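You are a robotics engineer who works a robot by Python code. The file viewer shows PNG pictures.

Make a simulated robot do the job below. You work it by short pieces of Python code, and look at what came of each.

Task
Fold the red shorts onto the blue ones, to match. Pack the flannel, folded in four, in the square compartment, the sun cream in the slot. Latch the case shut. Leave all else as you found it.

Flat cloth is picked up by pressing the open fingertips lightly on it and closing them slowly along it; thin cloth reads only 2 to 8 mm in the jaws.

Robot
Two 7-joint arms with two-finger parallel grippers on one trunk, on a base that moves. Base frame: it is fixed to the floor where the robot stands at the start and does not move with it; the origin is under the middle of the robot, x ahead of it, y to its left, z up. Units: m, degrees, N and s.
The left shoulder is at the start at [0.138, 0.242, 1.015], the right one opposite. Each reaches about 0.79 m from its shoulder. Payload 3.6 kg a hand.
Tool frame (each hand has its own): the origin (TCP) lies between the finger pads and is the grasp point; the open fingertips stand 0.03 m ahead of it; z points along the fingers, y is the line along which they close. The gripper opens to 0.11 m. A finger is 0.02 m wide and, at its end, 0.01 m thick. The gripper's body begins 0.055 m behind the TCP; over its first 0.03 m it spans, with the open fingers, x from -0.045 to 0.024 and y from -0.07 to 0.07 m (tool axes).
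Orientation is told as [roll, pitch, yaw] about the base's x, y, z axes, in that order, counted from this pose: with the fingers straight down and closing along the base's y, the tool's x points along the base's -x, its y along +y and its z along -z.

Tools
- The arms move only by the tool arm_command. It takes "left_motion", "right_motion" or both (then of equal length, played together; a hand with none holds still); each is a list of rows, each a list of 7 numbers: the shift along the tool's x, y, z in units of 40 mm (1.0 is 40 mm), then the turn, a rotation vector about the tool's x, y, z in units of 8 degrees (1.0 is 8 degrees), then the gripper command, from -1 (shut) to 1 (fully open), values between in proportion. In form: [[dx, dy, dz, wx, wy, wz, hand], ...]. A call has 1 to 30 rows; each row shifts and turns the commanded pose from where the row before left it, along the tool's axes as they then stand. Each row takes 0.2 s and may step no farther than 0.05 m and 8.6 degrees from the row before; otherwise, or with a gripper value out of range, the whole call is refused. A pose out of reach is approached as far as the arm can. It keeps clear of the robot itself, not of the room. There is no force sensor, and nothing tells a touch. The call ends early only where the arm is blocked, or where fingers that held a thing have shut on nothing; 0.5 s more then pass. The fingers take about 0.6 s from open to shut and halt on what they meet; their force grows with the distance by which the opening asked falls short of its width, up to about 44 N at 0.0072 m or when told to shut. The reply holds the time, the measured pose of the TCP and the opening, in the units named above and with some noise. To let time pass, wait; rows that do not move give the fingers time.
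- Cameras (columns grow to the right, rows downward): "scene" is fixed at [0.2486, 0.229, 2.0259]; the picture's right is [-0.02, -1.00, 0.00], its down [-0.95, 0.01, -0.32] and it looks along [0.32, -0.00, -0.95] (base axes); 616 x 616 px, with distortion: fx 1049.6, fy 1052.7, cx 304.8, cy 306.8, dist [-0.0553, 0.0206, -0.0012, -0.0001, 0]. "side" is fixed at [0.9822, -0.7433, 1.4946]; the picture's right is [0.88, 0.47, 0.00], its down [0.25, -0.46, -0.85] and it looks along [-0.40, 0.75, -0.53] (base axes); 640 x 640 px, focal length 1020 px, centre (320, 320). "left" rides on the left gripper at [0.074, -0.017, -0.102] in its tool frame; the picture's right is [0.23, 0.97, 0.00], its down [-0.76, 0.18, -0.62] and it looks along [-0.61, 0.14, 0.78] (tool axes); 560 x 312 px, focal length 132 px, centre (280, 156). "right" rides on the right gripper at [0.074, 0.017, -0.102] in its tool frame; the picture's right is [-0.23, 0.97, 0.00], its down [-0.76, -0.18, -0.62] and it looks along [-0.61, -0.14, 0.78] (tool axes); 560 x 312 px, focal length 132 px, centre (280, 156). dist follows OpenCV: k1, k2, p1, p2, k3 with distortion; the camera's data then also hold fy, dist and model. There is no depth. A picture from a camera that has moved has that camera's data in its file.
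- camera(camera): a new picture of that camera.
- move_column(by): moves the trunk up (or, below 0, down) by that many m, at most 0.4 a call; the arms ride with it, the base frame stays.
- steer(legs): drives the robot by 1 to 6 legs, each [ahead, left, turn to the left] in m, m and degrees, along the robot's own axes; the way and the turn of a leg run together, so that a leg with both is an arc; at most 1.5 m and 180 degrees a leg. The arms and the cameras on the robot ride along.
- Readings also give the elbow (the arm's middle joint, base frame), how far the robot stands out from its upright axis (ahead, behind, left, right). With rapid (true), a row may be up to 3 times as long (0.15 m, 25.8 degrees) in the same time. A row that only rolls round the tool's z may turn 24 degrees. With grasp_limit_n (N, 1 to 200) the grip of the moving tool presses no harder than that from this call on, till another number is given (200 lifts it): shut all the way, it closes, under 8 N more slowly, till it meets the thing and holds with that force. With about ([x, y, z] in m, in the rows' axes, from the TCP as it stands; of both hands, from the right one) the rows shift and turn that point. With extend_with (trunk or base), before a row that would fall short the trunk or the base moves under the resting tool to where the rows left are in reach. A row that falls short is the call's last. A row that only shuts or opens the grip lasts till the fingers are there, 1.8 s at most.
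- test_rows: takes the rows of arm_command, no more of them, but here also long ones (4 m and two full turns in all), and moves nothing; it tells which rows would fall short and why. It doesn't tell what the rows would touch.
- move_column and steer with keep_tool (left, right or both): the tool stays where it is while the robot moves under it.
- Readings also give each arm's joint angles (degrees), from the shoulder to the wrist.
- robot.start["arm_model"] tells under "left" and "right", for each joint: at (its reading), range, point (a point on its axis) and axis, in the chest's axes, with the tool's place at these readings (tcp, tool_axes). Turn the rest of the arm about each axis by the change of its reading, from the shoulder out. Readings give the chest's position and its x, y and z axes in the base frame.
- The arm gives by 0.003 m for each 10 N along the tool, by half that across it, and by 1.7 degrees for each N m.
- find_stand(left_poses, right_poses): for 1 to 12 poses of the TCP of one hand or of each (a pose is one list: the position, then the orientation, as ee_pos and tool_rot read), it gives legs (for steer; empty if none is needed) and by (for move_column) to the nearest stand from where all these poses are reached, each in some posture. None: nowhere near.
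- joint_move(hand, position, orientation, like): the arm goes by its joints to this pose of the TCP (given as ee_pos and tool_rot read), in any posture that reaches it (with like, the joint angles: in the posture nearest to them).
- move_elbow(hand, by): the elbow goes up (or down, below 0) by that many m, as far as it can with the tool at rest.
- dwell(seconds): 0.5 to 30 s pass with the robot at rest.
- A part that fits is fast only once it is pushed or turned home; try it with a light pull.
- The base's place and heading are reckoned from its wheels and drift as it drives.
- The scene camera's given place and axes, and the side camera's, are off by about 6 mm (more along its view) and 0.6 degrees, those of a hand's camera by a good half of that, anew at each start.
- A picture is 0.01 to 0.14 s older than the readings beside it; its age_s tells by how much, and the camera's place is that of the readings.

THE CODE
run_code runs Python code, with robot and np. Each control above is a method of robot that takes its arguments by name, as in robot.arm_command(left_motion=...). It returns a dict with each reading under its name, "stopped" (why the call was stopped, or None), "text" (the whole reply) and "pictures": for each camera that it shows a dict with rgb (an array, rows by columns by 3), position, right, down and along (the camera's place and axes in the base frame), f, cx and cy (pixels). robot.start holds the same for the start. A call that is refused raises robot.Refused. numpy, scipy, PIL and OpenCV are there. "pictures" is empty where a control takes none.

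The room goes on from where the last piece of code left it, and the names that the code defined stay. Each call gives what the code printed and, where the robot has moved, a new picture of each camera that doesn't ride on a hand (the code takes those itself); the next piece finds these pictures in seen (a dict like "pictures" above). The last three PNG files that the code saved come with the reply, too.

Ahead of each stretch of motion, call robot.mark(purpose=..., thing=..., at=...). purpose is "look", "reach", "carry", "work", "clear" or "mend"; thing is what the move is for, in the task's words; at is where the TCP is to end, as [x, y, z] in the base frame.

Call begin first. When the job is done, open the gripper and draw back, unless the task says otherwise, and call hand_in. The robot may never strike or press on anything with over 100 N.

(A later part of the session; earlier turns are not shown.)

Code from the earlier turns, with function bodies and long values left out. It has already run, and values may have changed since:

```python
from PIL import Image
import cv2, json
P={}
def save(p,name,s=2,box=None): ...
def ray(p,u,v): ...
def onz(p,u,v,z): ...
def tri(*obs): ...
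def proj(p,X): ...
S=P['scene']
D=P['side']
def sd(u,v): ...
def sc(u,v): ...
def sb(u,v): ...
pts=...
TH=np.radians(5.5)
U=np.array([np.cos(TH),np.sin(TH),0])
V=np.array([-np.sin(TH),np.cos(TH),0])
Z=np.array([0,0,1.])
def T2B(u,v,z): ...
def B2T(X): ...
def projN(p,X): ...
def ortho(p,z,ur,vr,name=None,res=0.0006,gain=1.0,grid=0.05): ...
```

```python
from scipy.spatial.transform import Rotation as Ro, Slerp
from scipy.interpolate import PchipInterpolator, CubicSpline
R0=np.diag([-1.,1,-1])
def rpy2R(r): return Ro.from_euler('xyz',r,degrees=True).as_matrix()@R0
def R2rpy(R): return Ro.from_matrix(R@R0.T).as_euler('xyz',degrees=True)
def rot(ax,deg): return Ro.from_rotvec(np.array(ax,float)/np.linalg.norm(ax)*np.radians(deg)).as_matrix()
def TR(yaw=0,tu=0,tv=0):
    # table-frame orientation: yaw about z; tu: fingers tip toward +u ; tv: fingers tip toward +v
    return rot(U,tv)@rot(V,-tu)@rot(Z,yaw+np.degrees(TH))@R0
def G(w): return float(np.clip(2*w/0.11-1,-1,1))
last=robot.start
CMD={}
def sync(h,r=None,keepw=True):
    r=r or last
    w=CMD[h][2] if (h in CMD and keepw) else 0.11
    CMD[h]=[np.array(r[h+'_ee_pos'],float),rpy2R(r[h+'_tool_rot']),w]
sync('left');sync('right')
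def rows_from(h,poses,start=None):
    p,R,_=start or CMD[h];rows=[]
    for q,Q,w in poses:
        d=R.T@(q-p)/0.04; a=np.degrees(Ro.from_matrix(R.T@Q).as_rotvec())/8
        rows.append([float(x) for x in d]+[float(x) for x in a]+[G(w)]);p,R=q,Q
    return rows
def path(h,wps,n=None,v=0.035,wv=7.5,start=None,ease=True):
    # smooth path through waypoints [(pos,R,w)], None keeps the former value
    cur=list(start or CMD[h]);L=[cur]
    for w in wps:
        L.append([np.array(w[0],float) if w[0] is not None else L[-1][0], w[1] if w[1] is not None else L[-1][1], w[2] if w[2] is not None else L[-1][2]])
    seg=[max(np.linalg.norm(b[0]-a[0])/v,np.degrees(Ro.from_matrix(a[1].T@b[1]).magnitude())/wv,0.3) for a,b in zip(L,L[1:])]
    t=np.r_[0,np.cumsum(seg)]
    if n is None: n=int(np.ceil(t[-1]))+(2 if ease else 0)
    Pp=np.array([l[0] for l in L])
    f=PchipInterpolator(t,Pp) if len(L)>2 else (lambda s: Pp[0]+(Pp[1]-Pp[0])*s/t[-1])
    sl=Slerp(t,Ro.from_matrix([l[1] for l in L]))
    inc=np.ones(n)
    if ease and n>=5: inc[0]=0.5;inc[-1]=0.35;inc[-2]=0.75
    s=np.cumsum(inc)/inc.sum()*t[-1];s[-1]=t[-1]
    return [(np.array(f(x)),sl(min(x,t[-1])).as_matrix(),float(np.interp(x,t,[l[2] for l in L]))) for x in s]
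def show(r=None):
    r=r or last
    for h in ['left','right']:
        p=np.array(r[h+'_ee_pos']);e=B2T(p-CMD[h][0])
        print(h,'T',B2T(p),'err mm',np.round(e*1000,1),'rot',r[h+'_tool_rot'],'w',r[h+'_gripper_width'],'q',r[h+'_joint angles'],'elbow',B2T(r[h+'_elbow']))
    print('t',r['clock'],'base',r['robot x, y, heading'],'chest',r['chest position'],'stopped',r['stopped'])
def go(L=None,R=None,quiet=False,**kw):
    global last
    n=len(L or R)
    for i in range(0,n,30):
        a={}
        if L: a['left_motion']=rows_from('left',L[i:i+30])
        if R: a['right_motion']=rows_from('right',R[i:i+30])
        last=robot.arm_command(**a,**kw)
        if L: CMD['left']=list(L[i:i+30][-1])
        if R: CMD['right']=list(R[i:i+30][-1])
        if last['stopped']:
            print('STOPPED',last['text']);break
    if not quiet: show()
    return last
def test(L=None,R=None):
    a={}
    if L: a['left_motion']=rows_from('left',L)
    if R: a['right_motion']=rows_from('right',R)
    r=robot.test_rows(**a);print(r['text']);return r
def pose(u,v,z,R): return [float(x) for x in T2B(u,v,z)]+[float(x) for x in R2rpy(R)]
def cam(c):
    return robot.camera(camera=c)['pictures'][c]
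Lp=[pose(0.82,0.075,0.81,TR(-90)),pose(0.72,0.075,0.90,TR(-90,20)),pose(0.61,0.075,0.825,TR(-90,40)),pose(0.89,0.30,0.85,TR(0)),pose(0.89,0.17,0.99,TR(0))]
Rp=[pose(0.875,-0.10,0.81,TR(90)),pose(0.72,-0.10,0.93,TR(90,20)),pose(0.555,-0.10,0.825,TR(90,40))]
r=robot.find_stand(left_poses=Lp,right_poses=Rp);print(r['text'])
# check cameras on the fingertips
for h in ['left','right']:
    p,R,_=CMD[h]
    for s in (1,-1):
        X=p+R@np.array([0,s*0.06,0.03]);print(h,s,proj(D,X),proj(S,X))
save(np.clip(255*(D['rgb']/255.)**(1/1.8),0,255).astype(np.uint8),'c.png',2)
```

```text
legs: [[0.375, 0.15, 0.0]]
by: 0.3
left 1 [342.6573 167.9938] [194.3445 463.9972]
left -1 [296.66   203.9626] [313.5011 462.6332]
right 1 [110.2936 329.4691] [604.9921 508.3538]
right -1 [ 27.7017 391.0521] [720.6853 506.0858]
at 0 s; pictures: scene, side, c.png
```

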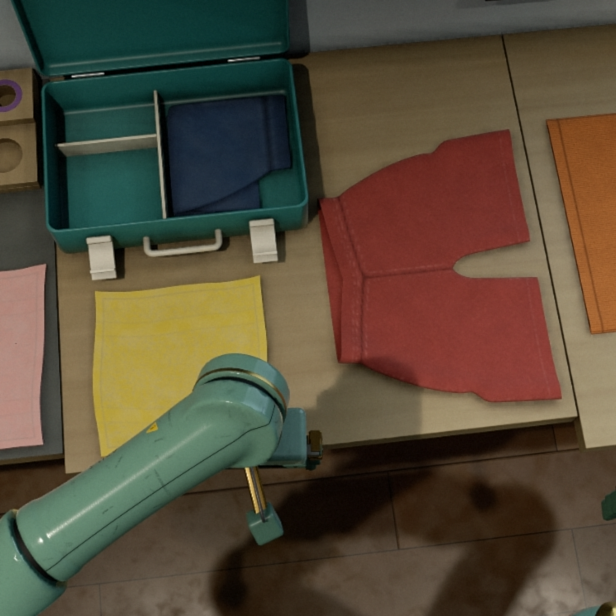

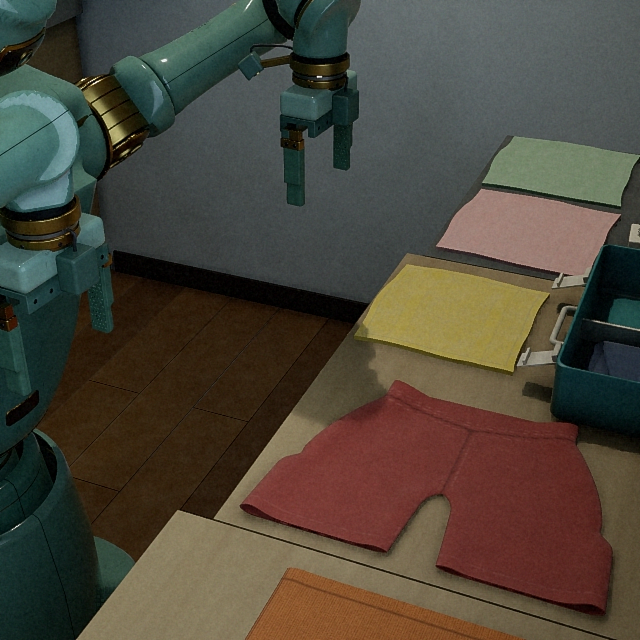

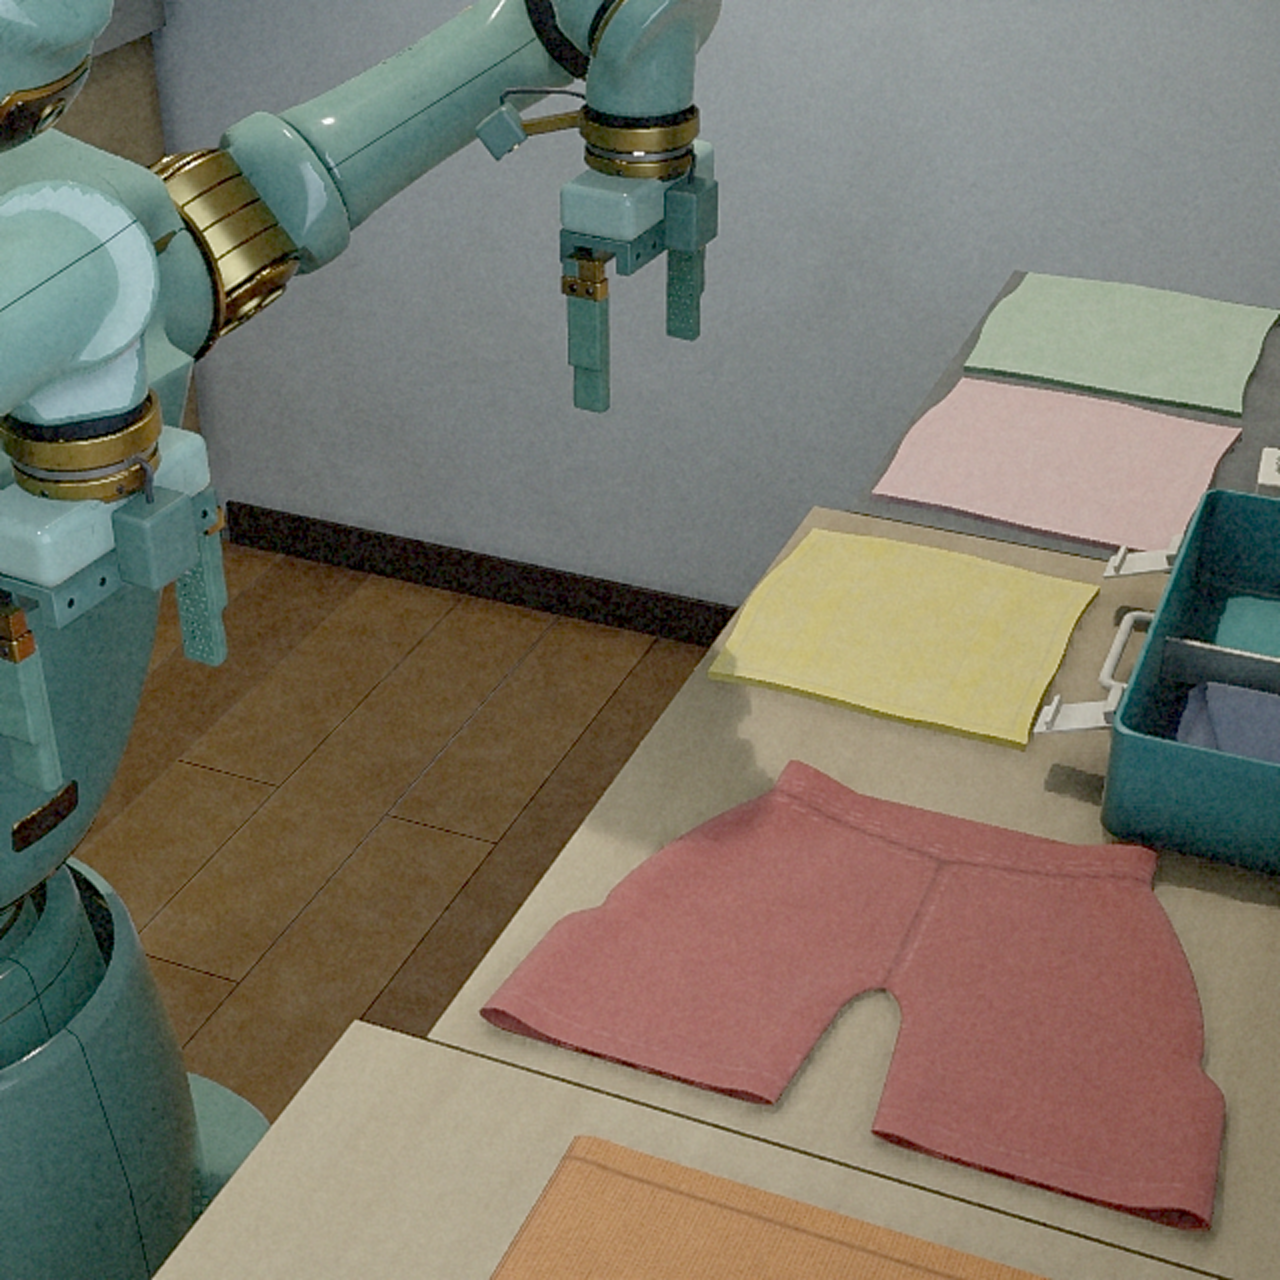

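```python
from scipy.optimize import least_squares
AM=robot.start['arm_model']
def rv(ax,a):
    ax=np.array(ax)/np.linalg.norm(ax);K=np.array([[0,-ax[2],ax[1]],[ax[2],0,-ax[0]],[-ax[1],ax[0],0]])
    return np.eye(3)+np.sin(a)*K+(1-np.cos(a))*K@K
def fkc(h,q):
    m=AM[h];R=np.eye(3);t=np.zeros(3);pts_=[]
    for i in range(7):
        p=np.array(m['point'][i]);pts_.append(R@p+t)
        Ri=rv(m['axis'][i],np.radians(q[i]-m['at'][i]))
        t=t+R@(p-Ri@p);R=R@Ri
    return R@np.array(m['tcp'])+t,R@np.array(m['tool_axes']).T,np.array(pts_)
def chest(r=None):
    r=r or last
    return np.array(r['chest position']),np.array(r['chest axes']).T
def chest_at(u,v,hd=0,ahead=0.12,z=1.0217,pitch=19.4):
    Rz=rot(Z,np.degrees(TH)+hd)
    return T2B(u,v,z)+Rz@np.array([ahead,0,0]),Rz@rot([0,1,0],pitch)
def fk(h,q,ch=None):
    c,C=ch or chest();p,R,pp=fkc(h,q);return c+C@p,C@R,c+pp@C.T
def ik(h,p,R,q0,ch=None,wq=0.0005):
    lo,hi=np.array(AM[h]['range']).T;q0=np.clip(q0,lo+1.01,hi-1.01)
    def f(q):
        a,A,_=fk(h,q,ch);return np.r_[(a-p)*100,Ro.from_matrix(A@R.T).as_rotvec()*20,wq*(q-q0)]
    s=least_squares(f,q0,bounds=(lo+1,hi-1),max_nfev=60)
    return s.x,np.linalg.norm(s.fun[:3])/100,np.degrees(np.linalg.norm(s.fun[3:6])/20)
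def sim(h,poses,ch=None,q0=None,every=3):
    q=np.array(q0 if q0 is not None else last[h+'_joint angles'],float)
    for i,(p,R,w) in enumerate(poses):
        q,e,a=ik(h,p,R,q,ch)
        if i%every==0 or i==len(poses)-1 or e>0.002: print(i,B2T(p),np.round(q),'err',round(e,4),round(a,1),'elb',np.round(B2T(fk(h,q,ch)[2][3]),2))
    return q
print(fk('left',last['left_joint angles'])[0],fk('right',last['right_joint angles'])[0])
ch=chest_at(0.21,0.03)
def shifted(h,ch):
    p,R,_=fk(h,last[h+'_joint angles'],ch);return [p,R,0.11]
for yl in (-90,90):
    print('left yaw',yl)
    sim('left',path('left',[(T2B(.82,.075,.86),TR(yl),.05),(T2B(.82,.075,.81),None,None),(T2B(.72,.075,.9),TR(yl,20),None),(T2B(.61,.075,.825),TR(yl,40),None)],start=shifted('left',ch)),ch,every=4)
for yl in (90,-90):
    print('right yaw',yl)
    sim('right',path('right',[(T2B(.875,-.1,.86),TR(yl),.05),(T2B(.875,-.1,.81),None,None),(T2B(.72,-.1,.93),TR(yl,20),None),(T2B(.555,-.1,.825),TR(yl,40),None)],start=shifted('right',ch)),ch,every=4)
```

```text
[0.4387 0.2772 1.0071] [ 0.3905 -0.14    0.9812]
left yaw -90
0 [0.6612 0.2902 1.0068] [ 148.   58. -101.  117.  163. -126.  101.] err 0.0 0.0 elb [0.5  0.52 1.13]
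4 [0.745  0.1767 0.9855] [ 132.   34.  -91.   98.  153. -123.   77.] err 0.0 0.0 elb [0.6  0.42 1.12]
8 [0.799  0.1035 0.9361] [ 118.   19.  -83.   81.  142. -127.   49.] err 0.0 0.0 elb [0.65 0.34 1.07]
12 [0.8199 0.0752 0.8669] [ 105.   12.  -75.   75.  128. -128.   20.] err 0.0 0.0 elb [0.66 0.31 1.  ]
16 [0.7818 0.075  0.8565] [ 102.   18.  -76.   96.  117. -124.   27.] err 0.0 0.0 elb [0.65 0.34 0.99]
20 [0.668  0.075  0.8831] [ 114.   21.  -87.  131.  113. -126.   62.] err 0.0 0.0 elb [0.65 0.35 1.04]
23 [0.61  0.075 0.825] [ 116.   10. -105.  143.  102. -132.   92.] err 0.0008 0.2 elb [0.66 0.3  1.04]
left yaw 90
0 [0.6612 0.2902 1.0068] [ 150.   58. -102.  117.  163. -125.  107.] err 0.0 0.0 elb [0.5  0.52 1.13]
4 [0.7449 0.1768 0.9856] [ 143.   33. -106.   98.  154. -109.  127.] err 0.0 0.0 elb [0.58 0.42 1.16]
8 [0.7988 0.1037 0.9364] [ 138.   16. -113.   81.  150.  -98.  147.] err 0.0 0.0 elb [0.62 0.33 1.15]
12 [0.8198 0.0752 0.8673] [ 133.    8. -120.   75.  146.  -87.  168.] err 0.0 0.0 elb [0.64 0.29 1.13]
16 [0.7822 0.075  0.8561] [ 149.    4. -137.   96.  139.  -57.  171.] err 0.0 0.0 elb [0.6  0.27 1.2 ]
18 [0.7207 0.075  0.9   ] [ 169.   -3. -143.  113.  142.  -39.  171.] err 0.0047 2.3 elb [0.53 0.24 1.27]
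19 [0.6947 0.075  0.896 ] [ 169.   -1. -142.  116.  139.  -37.  171.] err 0.0164 8.7 elb [0.53 0.25 1.27]
20 [0.6681 0.075  0.8832] [ 169.   -2. -142.  120.  136.  -33.  171.] err 0.027 15.0 elb [0.53 0.24 1.27]
21 [0.6408 0.075  0.861 ] [ 169.   -7. -144.  123.  135.  -25.  171.] err 0.0376 21.0 elb [0.52 0.22 1.27]
22 [0.6199 0.075  0.8378] [ 169.  -14. -146.  124.  136.  -18.  171.] err 0.0435 25.5 elb [0.52 0.18 1.26]
23 [0.61  0.075 0.825] [ 169.  -18. -146.  125.  137.  -16.  171.] err 0.0444 27.8 elb [0.52 0.16 1.26]
right yaw 90
0 [ 0.621  -0.1094  0.981 ] [ 136.   40.  -86.  125. -101.  117. -137.] err 0.0 0.0 elb [ 0.58 -0.39  1.13]
3 [ 0.7286 -0.1054  0.9704] [ 147.   31. -112.  104.  -90.  100. -171.] err 0.0024 1.2 elb [ 0.58 -0.35  1.18]
4 [ 0.7584 -0.1043  0.9636] [ 148.   29. -116.  103.  -90.   92. -171.] err 0.0141 7.3 elb [ 0.58 -0.34  1.18]
5 [ 0.785  -0.1033  0.9553] [ 149.   27. -120.  103.  -90.   84. -171.] err 0.0237 12.9 elb [ 0.58 -0.33  1.19]
6 [ 0.8084 -0.1025  0.9455] [ 150.   25. -125.  103.  -90.   75. -171.] err 0.0315 18.0 elb [ 0.58 -0.32  1.19]
7 [ 0.8284 -0.1017  0.9343] [ 152.   22. -131.  104.  -90.   65. -171.] err 0.0376 22.4 elb [ 0.58 -0.31  1.2 ]
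8 [ 0.845  -0.1011  0.9218] [ 154.   18. -138.  105.  -90.   54. -171.] err 0.042 26.0 elb [ 0.58 -0.29  1.21]
9 [ 0.858  -0.1006  0.908 ] [ 155.   13. -145.  105.  -90.   43. -171.] err 0.0449 28.8 elb [ 0.58 -0.27  1.22]
10 [ 0.8674 -0.1003  0.893 ] [ 153.   13. -146.  106.  -96.   39. -171.] err 0.0474 30.7 elb [ 0.59 -0.26  1.21]
11 [ 0.8731 -0.1001  0.877 ] [ 150.   13. -146.  106. -104.   38. -171.] err 0.0493 32.3 elb [ 0.6  -0.27  1.2 ]
12 [ 0.875  -0.1     0.8598] [ 148.   14. -146.  107. -111.   36. -171.] err 0.0506 33.4 elb [ 0.6  -0.27  1.19]
13 [ 0.875  -0.1     0.8203] [ 143.   14. -146.  104. -113.   36. -171.] err 0.0467 31.3 elb [ 0.62 -0.27  1.16]
14 [ 0.8726 -0.1     0.8128] [ 142.   14. -146.  104. -115.   36. -171.] err 0.0437 29.4 elb [ 0.62 -0.27  1.16]
15 [ 0.8568 -0.1     0.8304] [ 145.   14. -146.  108. -114.   38. -171.] err 0.0399 26.2 elb [ 0.61 -0.27  1.18]
16 [ 0.8298 -0.1     0.8582] [ 152.   14. -146.  114. -112.   39. -171.] err 0.0364 22.9 elb [ 0.59 -0.27  1.2 ]
17 [ 0.7964 -0.1     0.8888] [ 159.   13. -146.  120. -109.   40. -171.] err 0.033 19.6 elb [ 0.56 -0.27  1.23]
18 [ 0.7611 -0.1     0.9148] [ 167.   13. -146.  127. -106.   39. -171.] err 0.0291 16.4 elb [ 0.53 -0.27  1.26]
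19 [ 0.7284 -0.1     0.9291] [ 169.   16. -144.  131. -107.   43. -171.] err 0.0297 12.9 elb [ 0.52 -0.28  1.27]
20 [ 0.7005 -0.1     0.9285] [ 169.   19. -139.  136. -111.   51. -171.] err 0.0239 9.6 elb [ 0.52 -0.3   1.26]
21 [ 0.6726 -0.1     0.9214] [ 169.   22. -135.  141. -112.   56. -171.] err 0.0151 5.6 elb [ 0.52 -0.31  1.26]
22 [ 0.6444 -0.1     0.908 ] [ 169.   21. -132.  143. -111.   59. -171.] err 0.0091 1.5 elb [ 0.52 -0.3   1.26]
23 [ 0.6159 -0.1     0.8883] [ 169.   15. -131.  143. -108.   59. -169.] err 0.024 6.4 elb [ 0.52 -0.27  1.27]
24 [ 0.5871 -0.1     0.8619] [ 169.    1. -131.  143. -108.   56. -155.] err 0.0423 11.3 elb [ 0.52 -0.2   1.28]
25 [ 0.5652 -0.1     0.8377] [ 169.  -14. -129.  143. -111.   55. -137.] err 0.0528 13.9 elb [ 0.51 -0.11  1.26]
26 [ 0.555 -0.1    0.825] [ 167.  -22. -127.  143. -115.   59. -129.] err 0.0558 14.6 elb [ 0.51 -0.07  1.24]
right yaw -90
0 [ 0.6211 -0.1094  0.981 ] [ 135.   40.  -86.  125. -101.  118. -130.] err 0.0 0.0 elb [ 0.58 -0.39  1.13]
4 [ 0.7586 -0.1043  0.9635] [ 131.   31.  -95.   95. -110.  117. -123.] err 0.0 0.0 elb [ 0.61 -0.35  1.12]
8 [ 0.8452 -0.1011  0.9215] [ 124.   22.  -97.   72. -114.  114. -106.] err 0.0 0.0 elb [ 0.64 -0.3   1.09]
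12 [ 0.875  -0.1     0.8594] [ 115.   19.  -95.   64. -119.  110.  -80.] err 0.0 0.0 elb [ 0.65 -0.28  1.05]
16 [ 0.8293 -0.1     0.8587] [ 115.   29.  -92.   90. -126.  105.  -62.] err 0.0 0.0 elb [ 0.63 -0.34  1.04]
20 [ 0.7003 -0.1     0.9285] [ 124.   39.  -86.  129. -133.  113.  -38.] err 0.0 0.0 elb [ 0.6  -0.39  1.08]
22 [ 0.6443 -0.1     0.9079] [ 154.   33. -117.  143. -119.   81.   -5.] err 0.0042 1.1 elb [ 0.55 -0.36  1.2 ]
23 [ 0.6158 -0.1     0.8882] [ 169.   15. -131.  143. -108.   59.   11.] err 0.0241 6.5 elb [ 0.52 -0.27  1.27]
24 [ 0.587  -0.1     0.8619] [ 169.    1. -131.  143. -108.   56.   25.] err 0.0424 11.3 elb [ 0.52 -0.2   1.28]
25 [ 0.5652 -0.1     0.8376] [ 169.  -14. -129.  143. -111.   55.   43.] err 0.0528 14.0 elb [ 0.51 -0.11  1.26]
26 [ 0.555 -0.1    0.825] [ 167.  -22. -127.  143. -115.   59.   51.] err 0.0558 14.7 elb [ 0.51 -0.07  1.24]
at 0 s; pictures: none, as the robot has not moved
```

```python
Lc=P['left'];Rc=P['right']
for nm,(u,v) in dict(footend=(350,157),joint=(322,168),leg=(232,197),legend=(365,322),rail0=(0,265),thin=(428,300)).items():
    print(nm,[np.round(B2T(onz(Rc,u/2,v/2,z)),2) for z in (0,0.3,0.6,0.8)])
for nm,(u,v) in dict(a=(85,0),b=(165,125)).items():
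    print(nm,[np.round(B2T(onz(Lc,u/2,v/2,z)),2) for z in (0,0.3,0.6,0.8)])
for nm,(u,v) in dict(bask1=(865,160),bask2=(943,180),bask3=(790,168)).items():
    print(nm,[np.round(B2T(onz(Lc,u/2,v/2,z)),2) for z in (0,0.2,0.3)])
for nm,(u,v) in dict(yel=(680,690),can=(550,690),purp=(450,660),corner=(835,650)).items():
    print(nm,np.round(B2T(onz(Lc,340+u/8,120+v/8,0.78)),3))
print('card',B2T(onz(D,632,238,0.79)))
ch=chest_at(0.195,-0.01)
sim('left',path('left',[(T2B(.82,.075,.86),TR(-90),.05),(T2B(.82,.075,.81),None,None),(T2B(.72,.075,.9),TR(-90,10),None),(T2B(.62,.075,.825),TR(-90,22),None)],start=shifted('left',ch)),ch,every=4)
sim('right',path('right',[(T2B(.875,-.1,.86),TR(-90),.05),(T2B(.875,-.1,.81),None,None),(T2B(.72,-.1,.93),TR(-90,10),None),(T2B(.565,-.1,.825),TR(-90,22),None)],start=shifted('right',ch)),ch,every=4)
```

```text
footend [array([ 0.19, -0.92,  0.  ]), array([ 0.23, -0.71,  0.3 ]), array([ 0.26, -0.49,  0.6 ]), array([ 0.28, -0.35,  0.8 ])]
joint [array([ 0.19, -1.04,  0.  ]), array([ 0.22, -0.8 ,  0.3 ]), array([ 0.25, -0.55,  0.6 ]), array([ 0.27, -0.39,  0.8 ])]
leg [array([ 0.15, -1.47,  0.  ]), array([ 0.19, -1.1 ,  0.3 ]), array([ 0.24, -0.74,  0.6 ]), array([ 0.26, -0.5 ,  0.8 ])]
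legend [array([ 0.83, -1.46,  0.  ]), array([ 0.69, -1.1 ,  0.3 ]), array([ 0.54, -0.73,  0.6 ]), array([ 0.44, -0.49,  0.8 ])]
rail0 [array([ 0.01, -2.81,  0.  ]), array([ 0.09, -2.07,  0.3 ]), array([ 0.17, -1.34,  0.6 ]), array([ 0.23, -0.85,  0.8 ])]
thin [array([ 0.82, -1.04,  0.  ]), array([ 0.68, -0.8 ,  0.3 ]), array([ 0.53, -0.55,  0.6 ]), array([ 0.44, -0.39,  0.8 ])]
a [array([ 0.33, -1.1 ,  0.  ]), array([ 0.35, -0.74,  0.3 ]), array([ 0.36, -0.38,  0.6 ]), array([ 0.37, -0.14,  0.8 ])]
b [array([ 0.62, -1.1 ,  0.  ]), array([ 0.56, -0.74,  0.3 ]), array([ 0.49, -0.38,  0.6 ]), array([ 0.45, -0.15,  0.8 ])]
bask1 [array([0.4 , 1.37, 0.  ]), array([0.4 , 1.16, 0.2 ]), array([0.4 , 1.06, 0.3 ])]
bask2 [array([0.43, 1.73, 0.  ]), array([0.42, 1.45, 0.2 ]), array([0.42, 1.32, 0.3 ])]
bask3 [array([0.46, 1.11, 0.  ]), array([0.45, 0.95, 0.2 ]), array([0.44, 0.87, 0.3 ])]
yel [0.854 0.954 0.78 ]
can [0.863 0.879 0.78 ]
purp [0.842 0.802 0.78 ]
corner [0.807 1.007 0.78 ]
card [0.8138 0.6198 0.79  ]
0 [0.6478 0.2526 1.0068] [ 148.   58. -101.  117.  163. -126.  100.] err 0.0 0.0 elb [0.48 0.48 1.13]
4 [0.7413 0.1561 0.9841] [ 131.   36.  -90.   96.  153. -125.   73.] err 0.0 0.0 elb [0.58 0.39 1.11]
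8 [0.8001 0.0956 0.9316] [ 117.   22.  -81.   80.  141. -128.   43.] err 0.0 0.0 elb [0.63 0.32 1.06]
12 [0.82   0.075  0.8583] [ 103.   16.  -73.   75.  126. -129.   13.] err 0.0 0.0 elb [0.64 0.29 0.99]
16 [0.7635 0.075  0.8747] [ 105.   24.  -76.   97.  126. -126.   25.] err 0.0 0.0 elb [0.63 0.33 1.  ]
20 [0.6504 0.075  0.8631] [ 108.   30.  -83.  131.  118. -123.   52.] err 0.0 0.0 elb [0.62 0.36 1.01]
22 [0.62  0.075 0.825] [ 104.   29.  -89.  139.  108. -124.   61.] err 0.0 0.0 elb [0.62 0.36 0.99]
0 [ 0.607  -0.1465  0.981 ] [ 135.   40.  -86.  124. -101.  118. -129.] err 0.0 0.0 elb [ 0.56 -0.43  1.13]
4 [ 0.7509 -0.1215  0.9639] [ 131.   27.  -94.   92. -109.  117. -122.] err 0.0 0.0 elb [ 0.6  -0.37  1.12]
8 [ 0.8423 -0.1057  0.9226] [ 124.   15.  -97.   64. -114.  114. -108.] err 0.0 0.0 elb [ 0.63 -0.3   1.09]
12 [ 0.875  -0.1     0.8616] [ 116.    9.  -96.   53. -118.  110.  -83.] err 0.0 0.0 elb [ 0.64 -0.27  1.05]
16 [ 0.8341 -0.1     0.8538] [ 115.   19.  -93.   75. -122.  106.  -67.] err 0.0 0.0 elb [ 0.64 -0.32  1.04]
20 [ 0.7059 -0.1     0.9291] [ 123.   30.  -87.  113. -124.  114.  -45.] err 0.0 0.0 elb [ 0.61 -0.38  1.08]
24 [ 0.5959 -0.1     0.8624] [ 117.   29.  -90.  142. -140.  116.  -16.] err 0.0 0.0 elb [ 0.62 -0.38  1.05]
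25 [ 0.5748 -0.1     0.8378] [ 145.   16. -118.  143. -120.   76.   13.] err 0.009 2.4 elb [ 0.59 -0.31  1.18]
26 [ 0.565 -0.1    0.825] [ 169.   -7. -135.  143. -106.   36.   36.] err 0.0137 3.6 elb [ 0.51 -0.19  1.27]
at 0 s; pictures: none, as the robot has not moved
```

```python
def drive(u,v,hd=0,**kw):
    global last
    x,y,h=last['robot x, y, heading'];t=T2B(u,v,0)[:2]-np.array([x,y]);dh=np.degrees(TH)+hd-h
    a=np.radians(h+dh/2);c,s=np.cos(a),np.sin(a);k=1/np.sinc(np.radians(dh)/2/np.pi)
    leg=[float(k*(c*t[0]+s*t[1])),float(k*(-s*t[0]+c*t[1])),float(dh)]
    last=robot.steer(legs=[leg],**kw);sync('left');sync('right');show();return last
robot.mark(purpose='reach',thing='red shorts',at=[float(x) for x in T2B(0.872,-0.10,0.815)])
drive(0.19,-0.035)
Lq=path('left',[(T2B(.74,.15,.96),TR(-50),.08),(T2B(.818,.075,.86),TR(-90),.05)],n=16)
Rq=path('right',[(T2B(.76,-.14,.95),TR(-50),.08),(T2B(.874,-.10,.86),TR(-90),.05)],n=16)
t=test(Lq,Rq)
```

```text
left T [0.6315 0.2388 1.0063] err mm [0. 0. 0.] rot [0.2, 0.4, 5.5] w 0.1101 q [150.7, 61.4, -102.4, 119.4, 164.4, -127.4, 104.0] elbow [0.4644 0.4624 1.1259]
right T [ 0.5841 -0.1786  0.9811] err mm [0. 0. 0.] rot [-0.1, 0.6, 5.5] w 0.1101 q [135.4, 41.0, -84.0, 128.2, -99.1, 117.6, -129.6] elbow [ 0.5589 -0.4638  1.1303]
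t 3.4 base [0.1968, -0.0239, 5.8] chest [0.3149, -0.0093, 1.0219] stopped None
every row is in reach
at 3 s; pictures: scene, side
```

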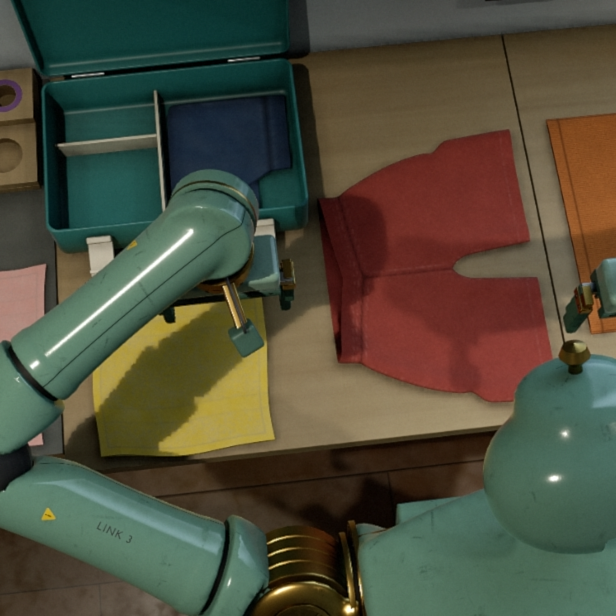

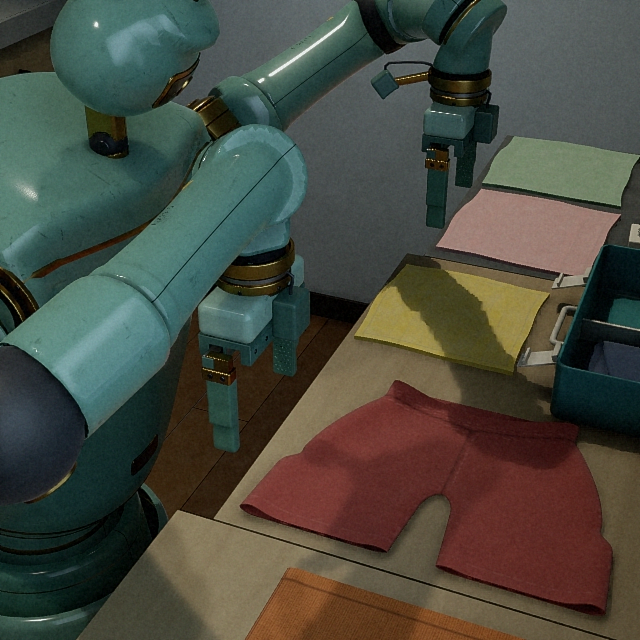

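```python
def tips(h,r=None):
    r=r or last;p=np.array(r[h+'_ee_pos']);R=rpy2R(r[h+'_tool_rot']);w=r[h+'_gripper_width']/2
    return [[p+R@np.array([x,s*(w+y),0.03]) for x,y in((-.01,0),(.01,0),(.01,.01),(-.01,.01))] for s in(1,-1)]
def overlay(p,name,box=None,s=4,gain=1.5,polys=None):
    im=np.clip(255*(p['rgb']/255.)**(1/gain),0,255).astype(np.uint8)
    box=box or (0,0,im.shape[1],im.shape[0])
    im=cv2.resize(im[box[1]:box[3],box[0]:box[2]],None,fx=s,fy=s,interpolation=cv2.INTER_CUBIC)
    for pl in (polys if polys is not None else tips('left')+tips('right')):
        q=np.array([(proj(p,X)+.5-np.array(box[:2]))*s-.5 for X in pl])
        cv2.polylines(im,[np.clip(q,-9999,9999).astype(np.int32)],True,(255,0,255),1)
    Image.fromarray(im).save(name)
S1=seen['scene'];D1=seen['side'];L1=cam('left');R1=cam('right');r1=last
overlay(D1,'a.png',(180,150,500,470),4)
overlay(L1,'b.png',None,2,1.0,polys=tips('left'));overlay(R1,'c.png',None,2,1.0,polys=tips('right'))
```

```text
at 3 s; pictures: a.png, b.png, c.png
```

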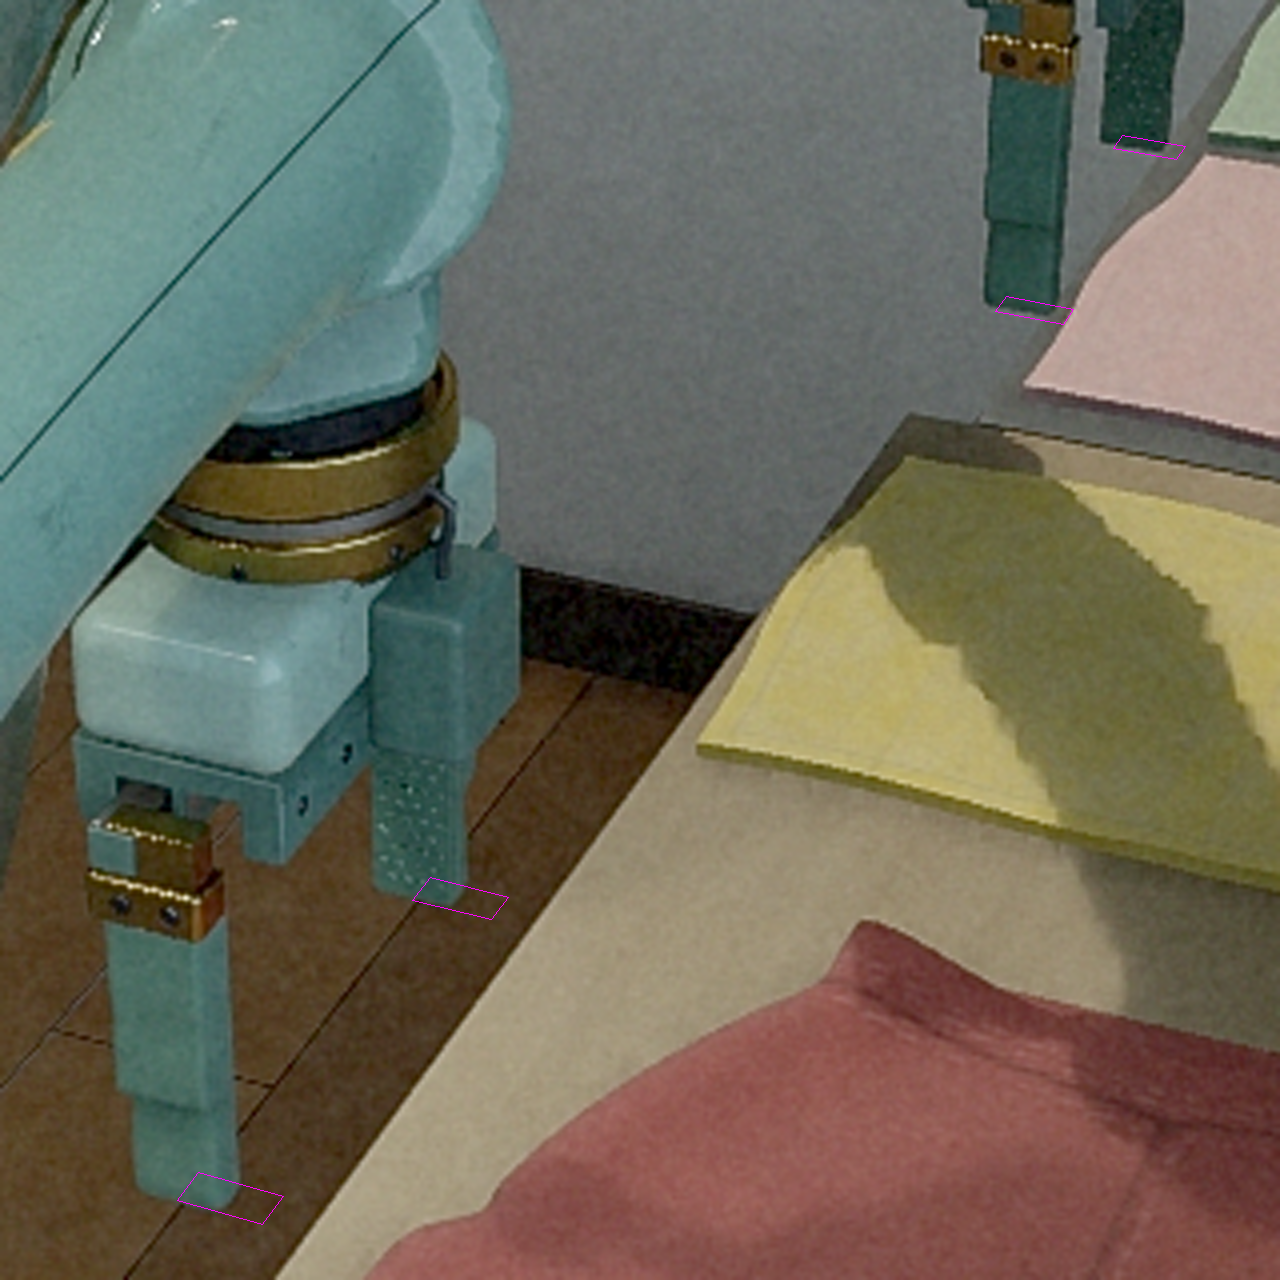

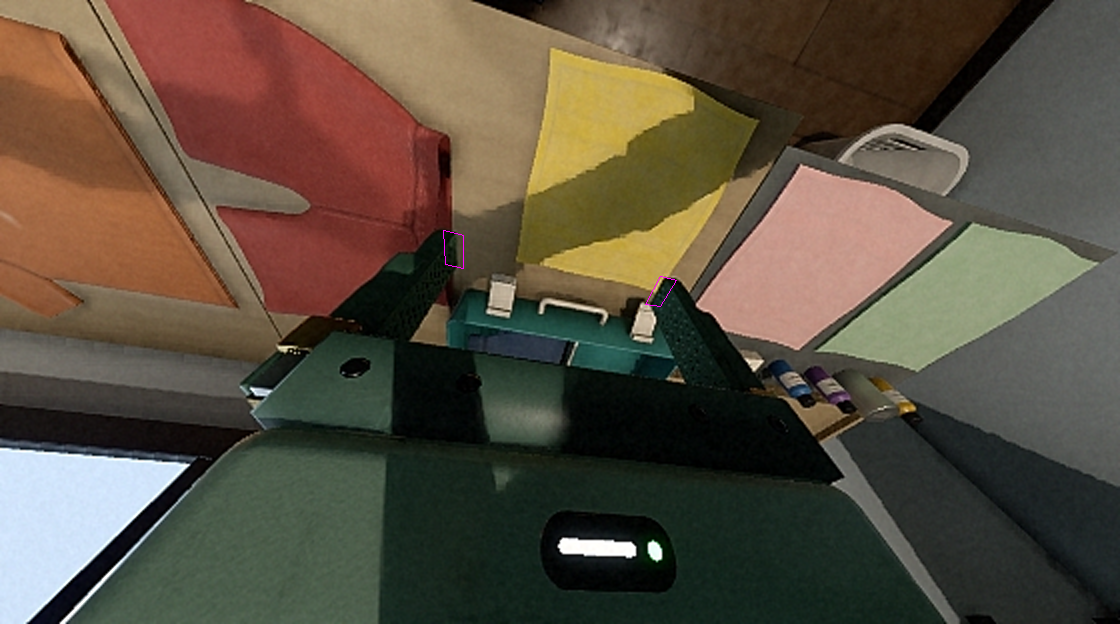

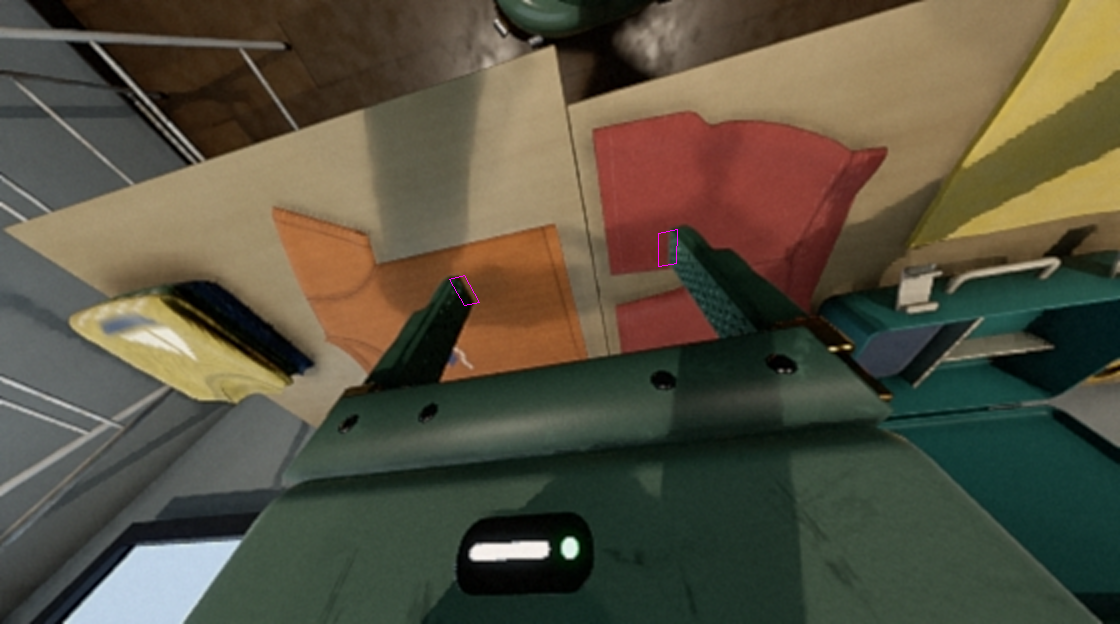

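```python
def h2(p,u,v): return (p,(u+.5)/2-.5,(v+.5)/2-.5)
cs={'hem near in':(h2(L1,183,155),h2(R1,611,275)),'hem far in':(h2(L1,216,206),h2(R1,616,305)),'waist near':(h2(L1,449,135),h2(R1,887,148)),
'Y far right':(h2(L1,517,262),h2(R1,910,248)),'orange near':(h2(L1,64,34),h2(R1,555,225))}
for k,v in cs.items():
    X,e=tri(*v);print(k,B2T(X),np.round(e,4))
ortho(R1,0.783,(0.48,0.9),(-0.3,0.3),'a.png');ortho(L1,0.783,(0.48,0.9),(-0.2,0.5),'b.png')
save(L1,'c.png',10,(360,160,480,230))
```

```text
hem near in [ 0.6832 -0.139   0.8009] [0.0008 0.0008]
hem far in [ 0.7338 -0.1375  0.7979] [0.0002 0.0002]
waist near [0.6064 0.1214 0.8019] [0.0015 0.0015]
Y far right [0.7284 0.2023 0.7972] [0.0005 0.0005]
orange near [ 0.6089 -0.1919  0.791 ] [0.0025 0.0025]
at 3 s; pictures: a.png, b.png, c.png
```

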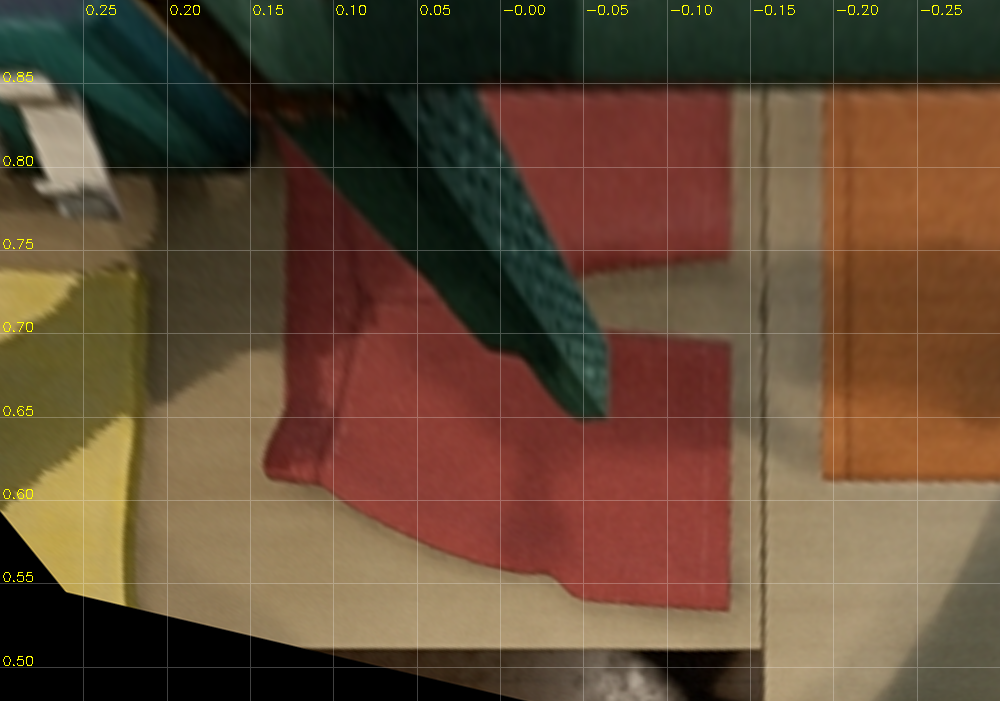

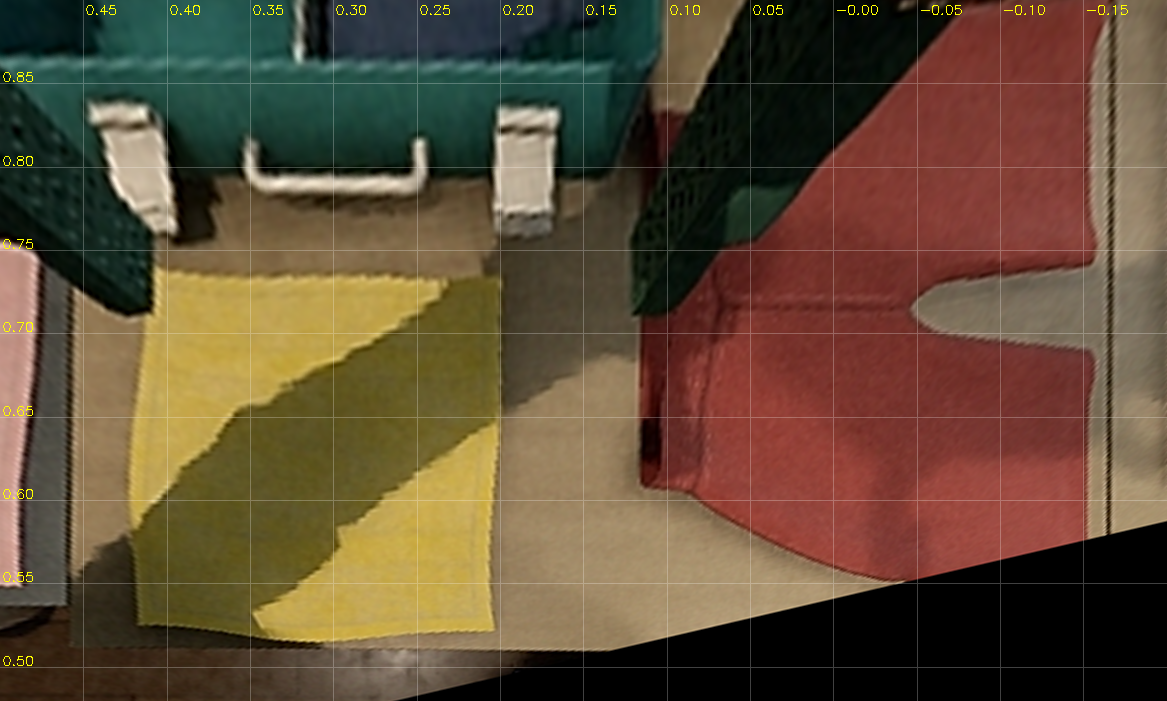

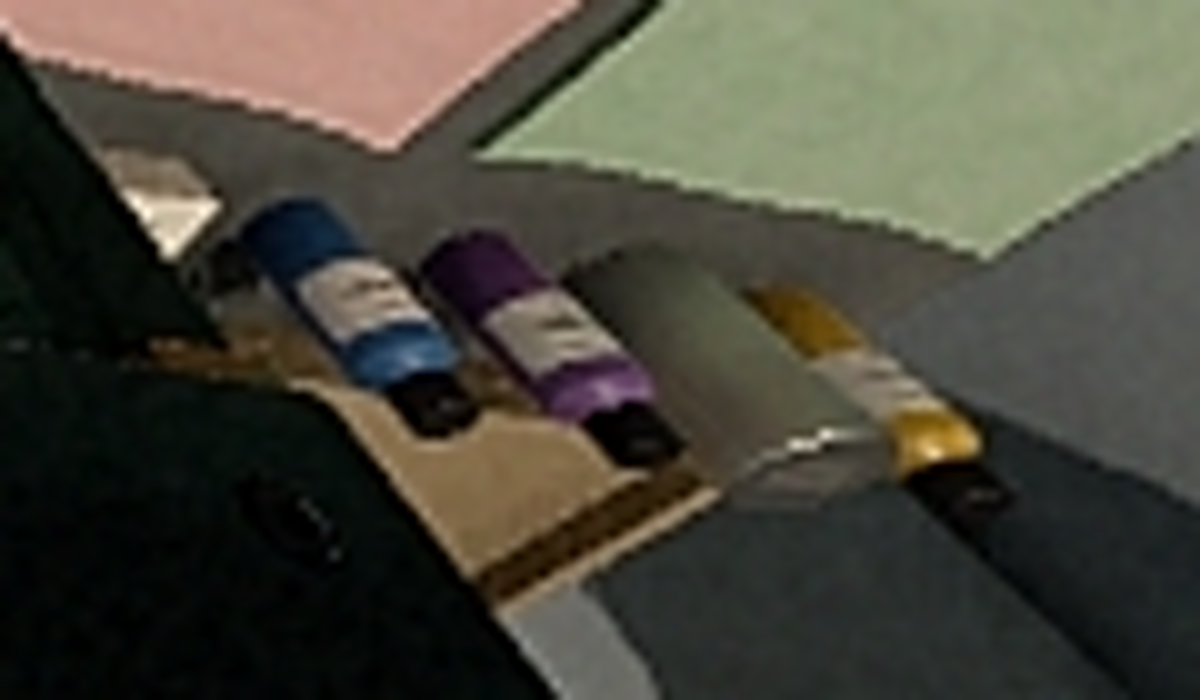

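```python
go(Lq,Rq)
L2=cam('left');R2=cam('right');D2=cam('side');S2=cam('scene');r2=last
overlay(D2,'a.png',(380,280,640,620),4)
overlay(L2,'b.png',None,2,1.0,polys=[]);overlay(R2,'c.png',None,2,1.0,polys=[])
```

```text
left T [0.818  0.0753 0.8599] err mm [-0.   0.3 -0.1] rot [-0.2, -0.1, -84.3] w 0.049 q [103.2, 21.0, -73.2, 77.5, 127.6, -129.0, 11.1] elbow [0.6306 0.289  0.9911]
right T [ 0.8739 -0.1008  0.8614] err mm [-0.1 -0.8  1.4] rot [0.0, 0.0, -84.3] w 0.049 q [115.9, 4.6, -96.3, 48.0, -116.6, 109.5, -82.3] elbow [ 0.6435 -0.277   1.0472]
t 8.3 base [0.1967, -0.0239, 5.8] chest [0.3153, -0.0093, 1.0216] stopped None
at 8 s; pictures: scene, side, a.png, b.png, c.png
```

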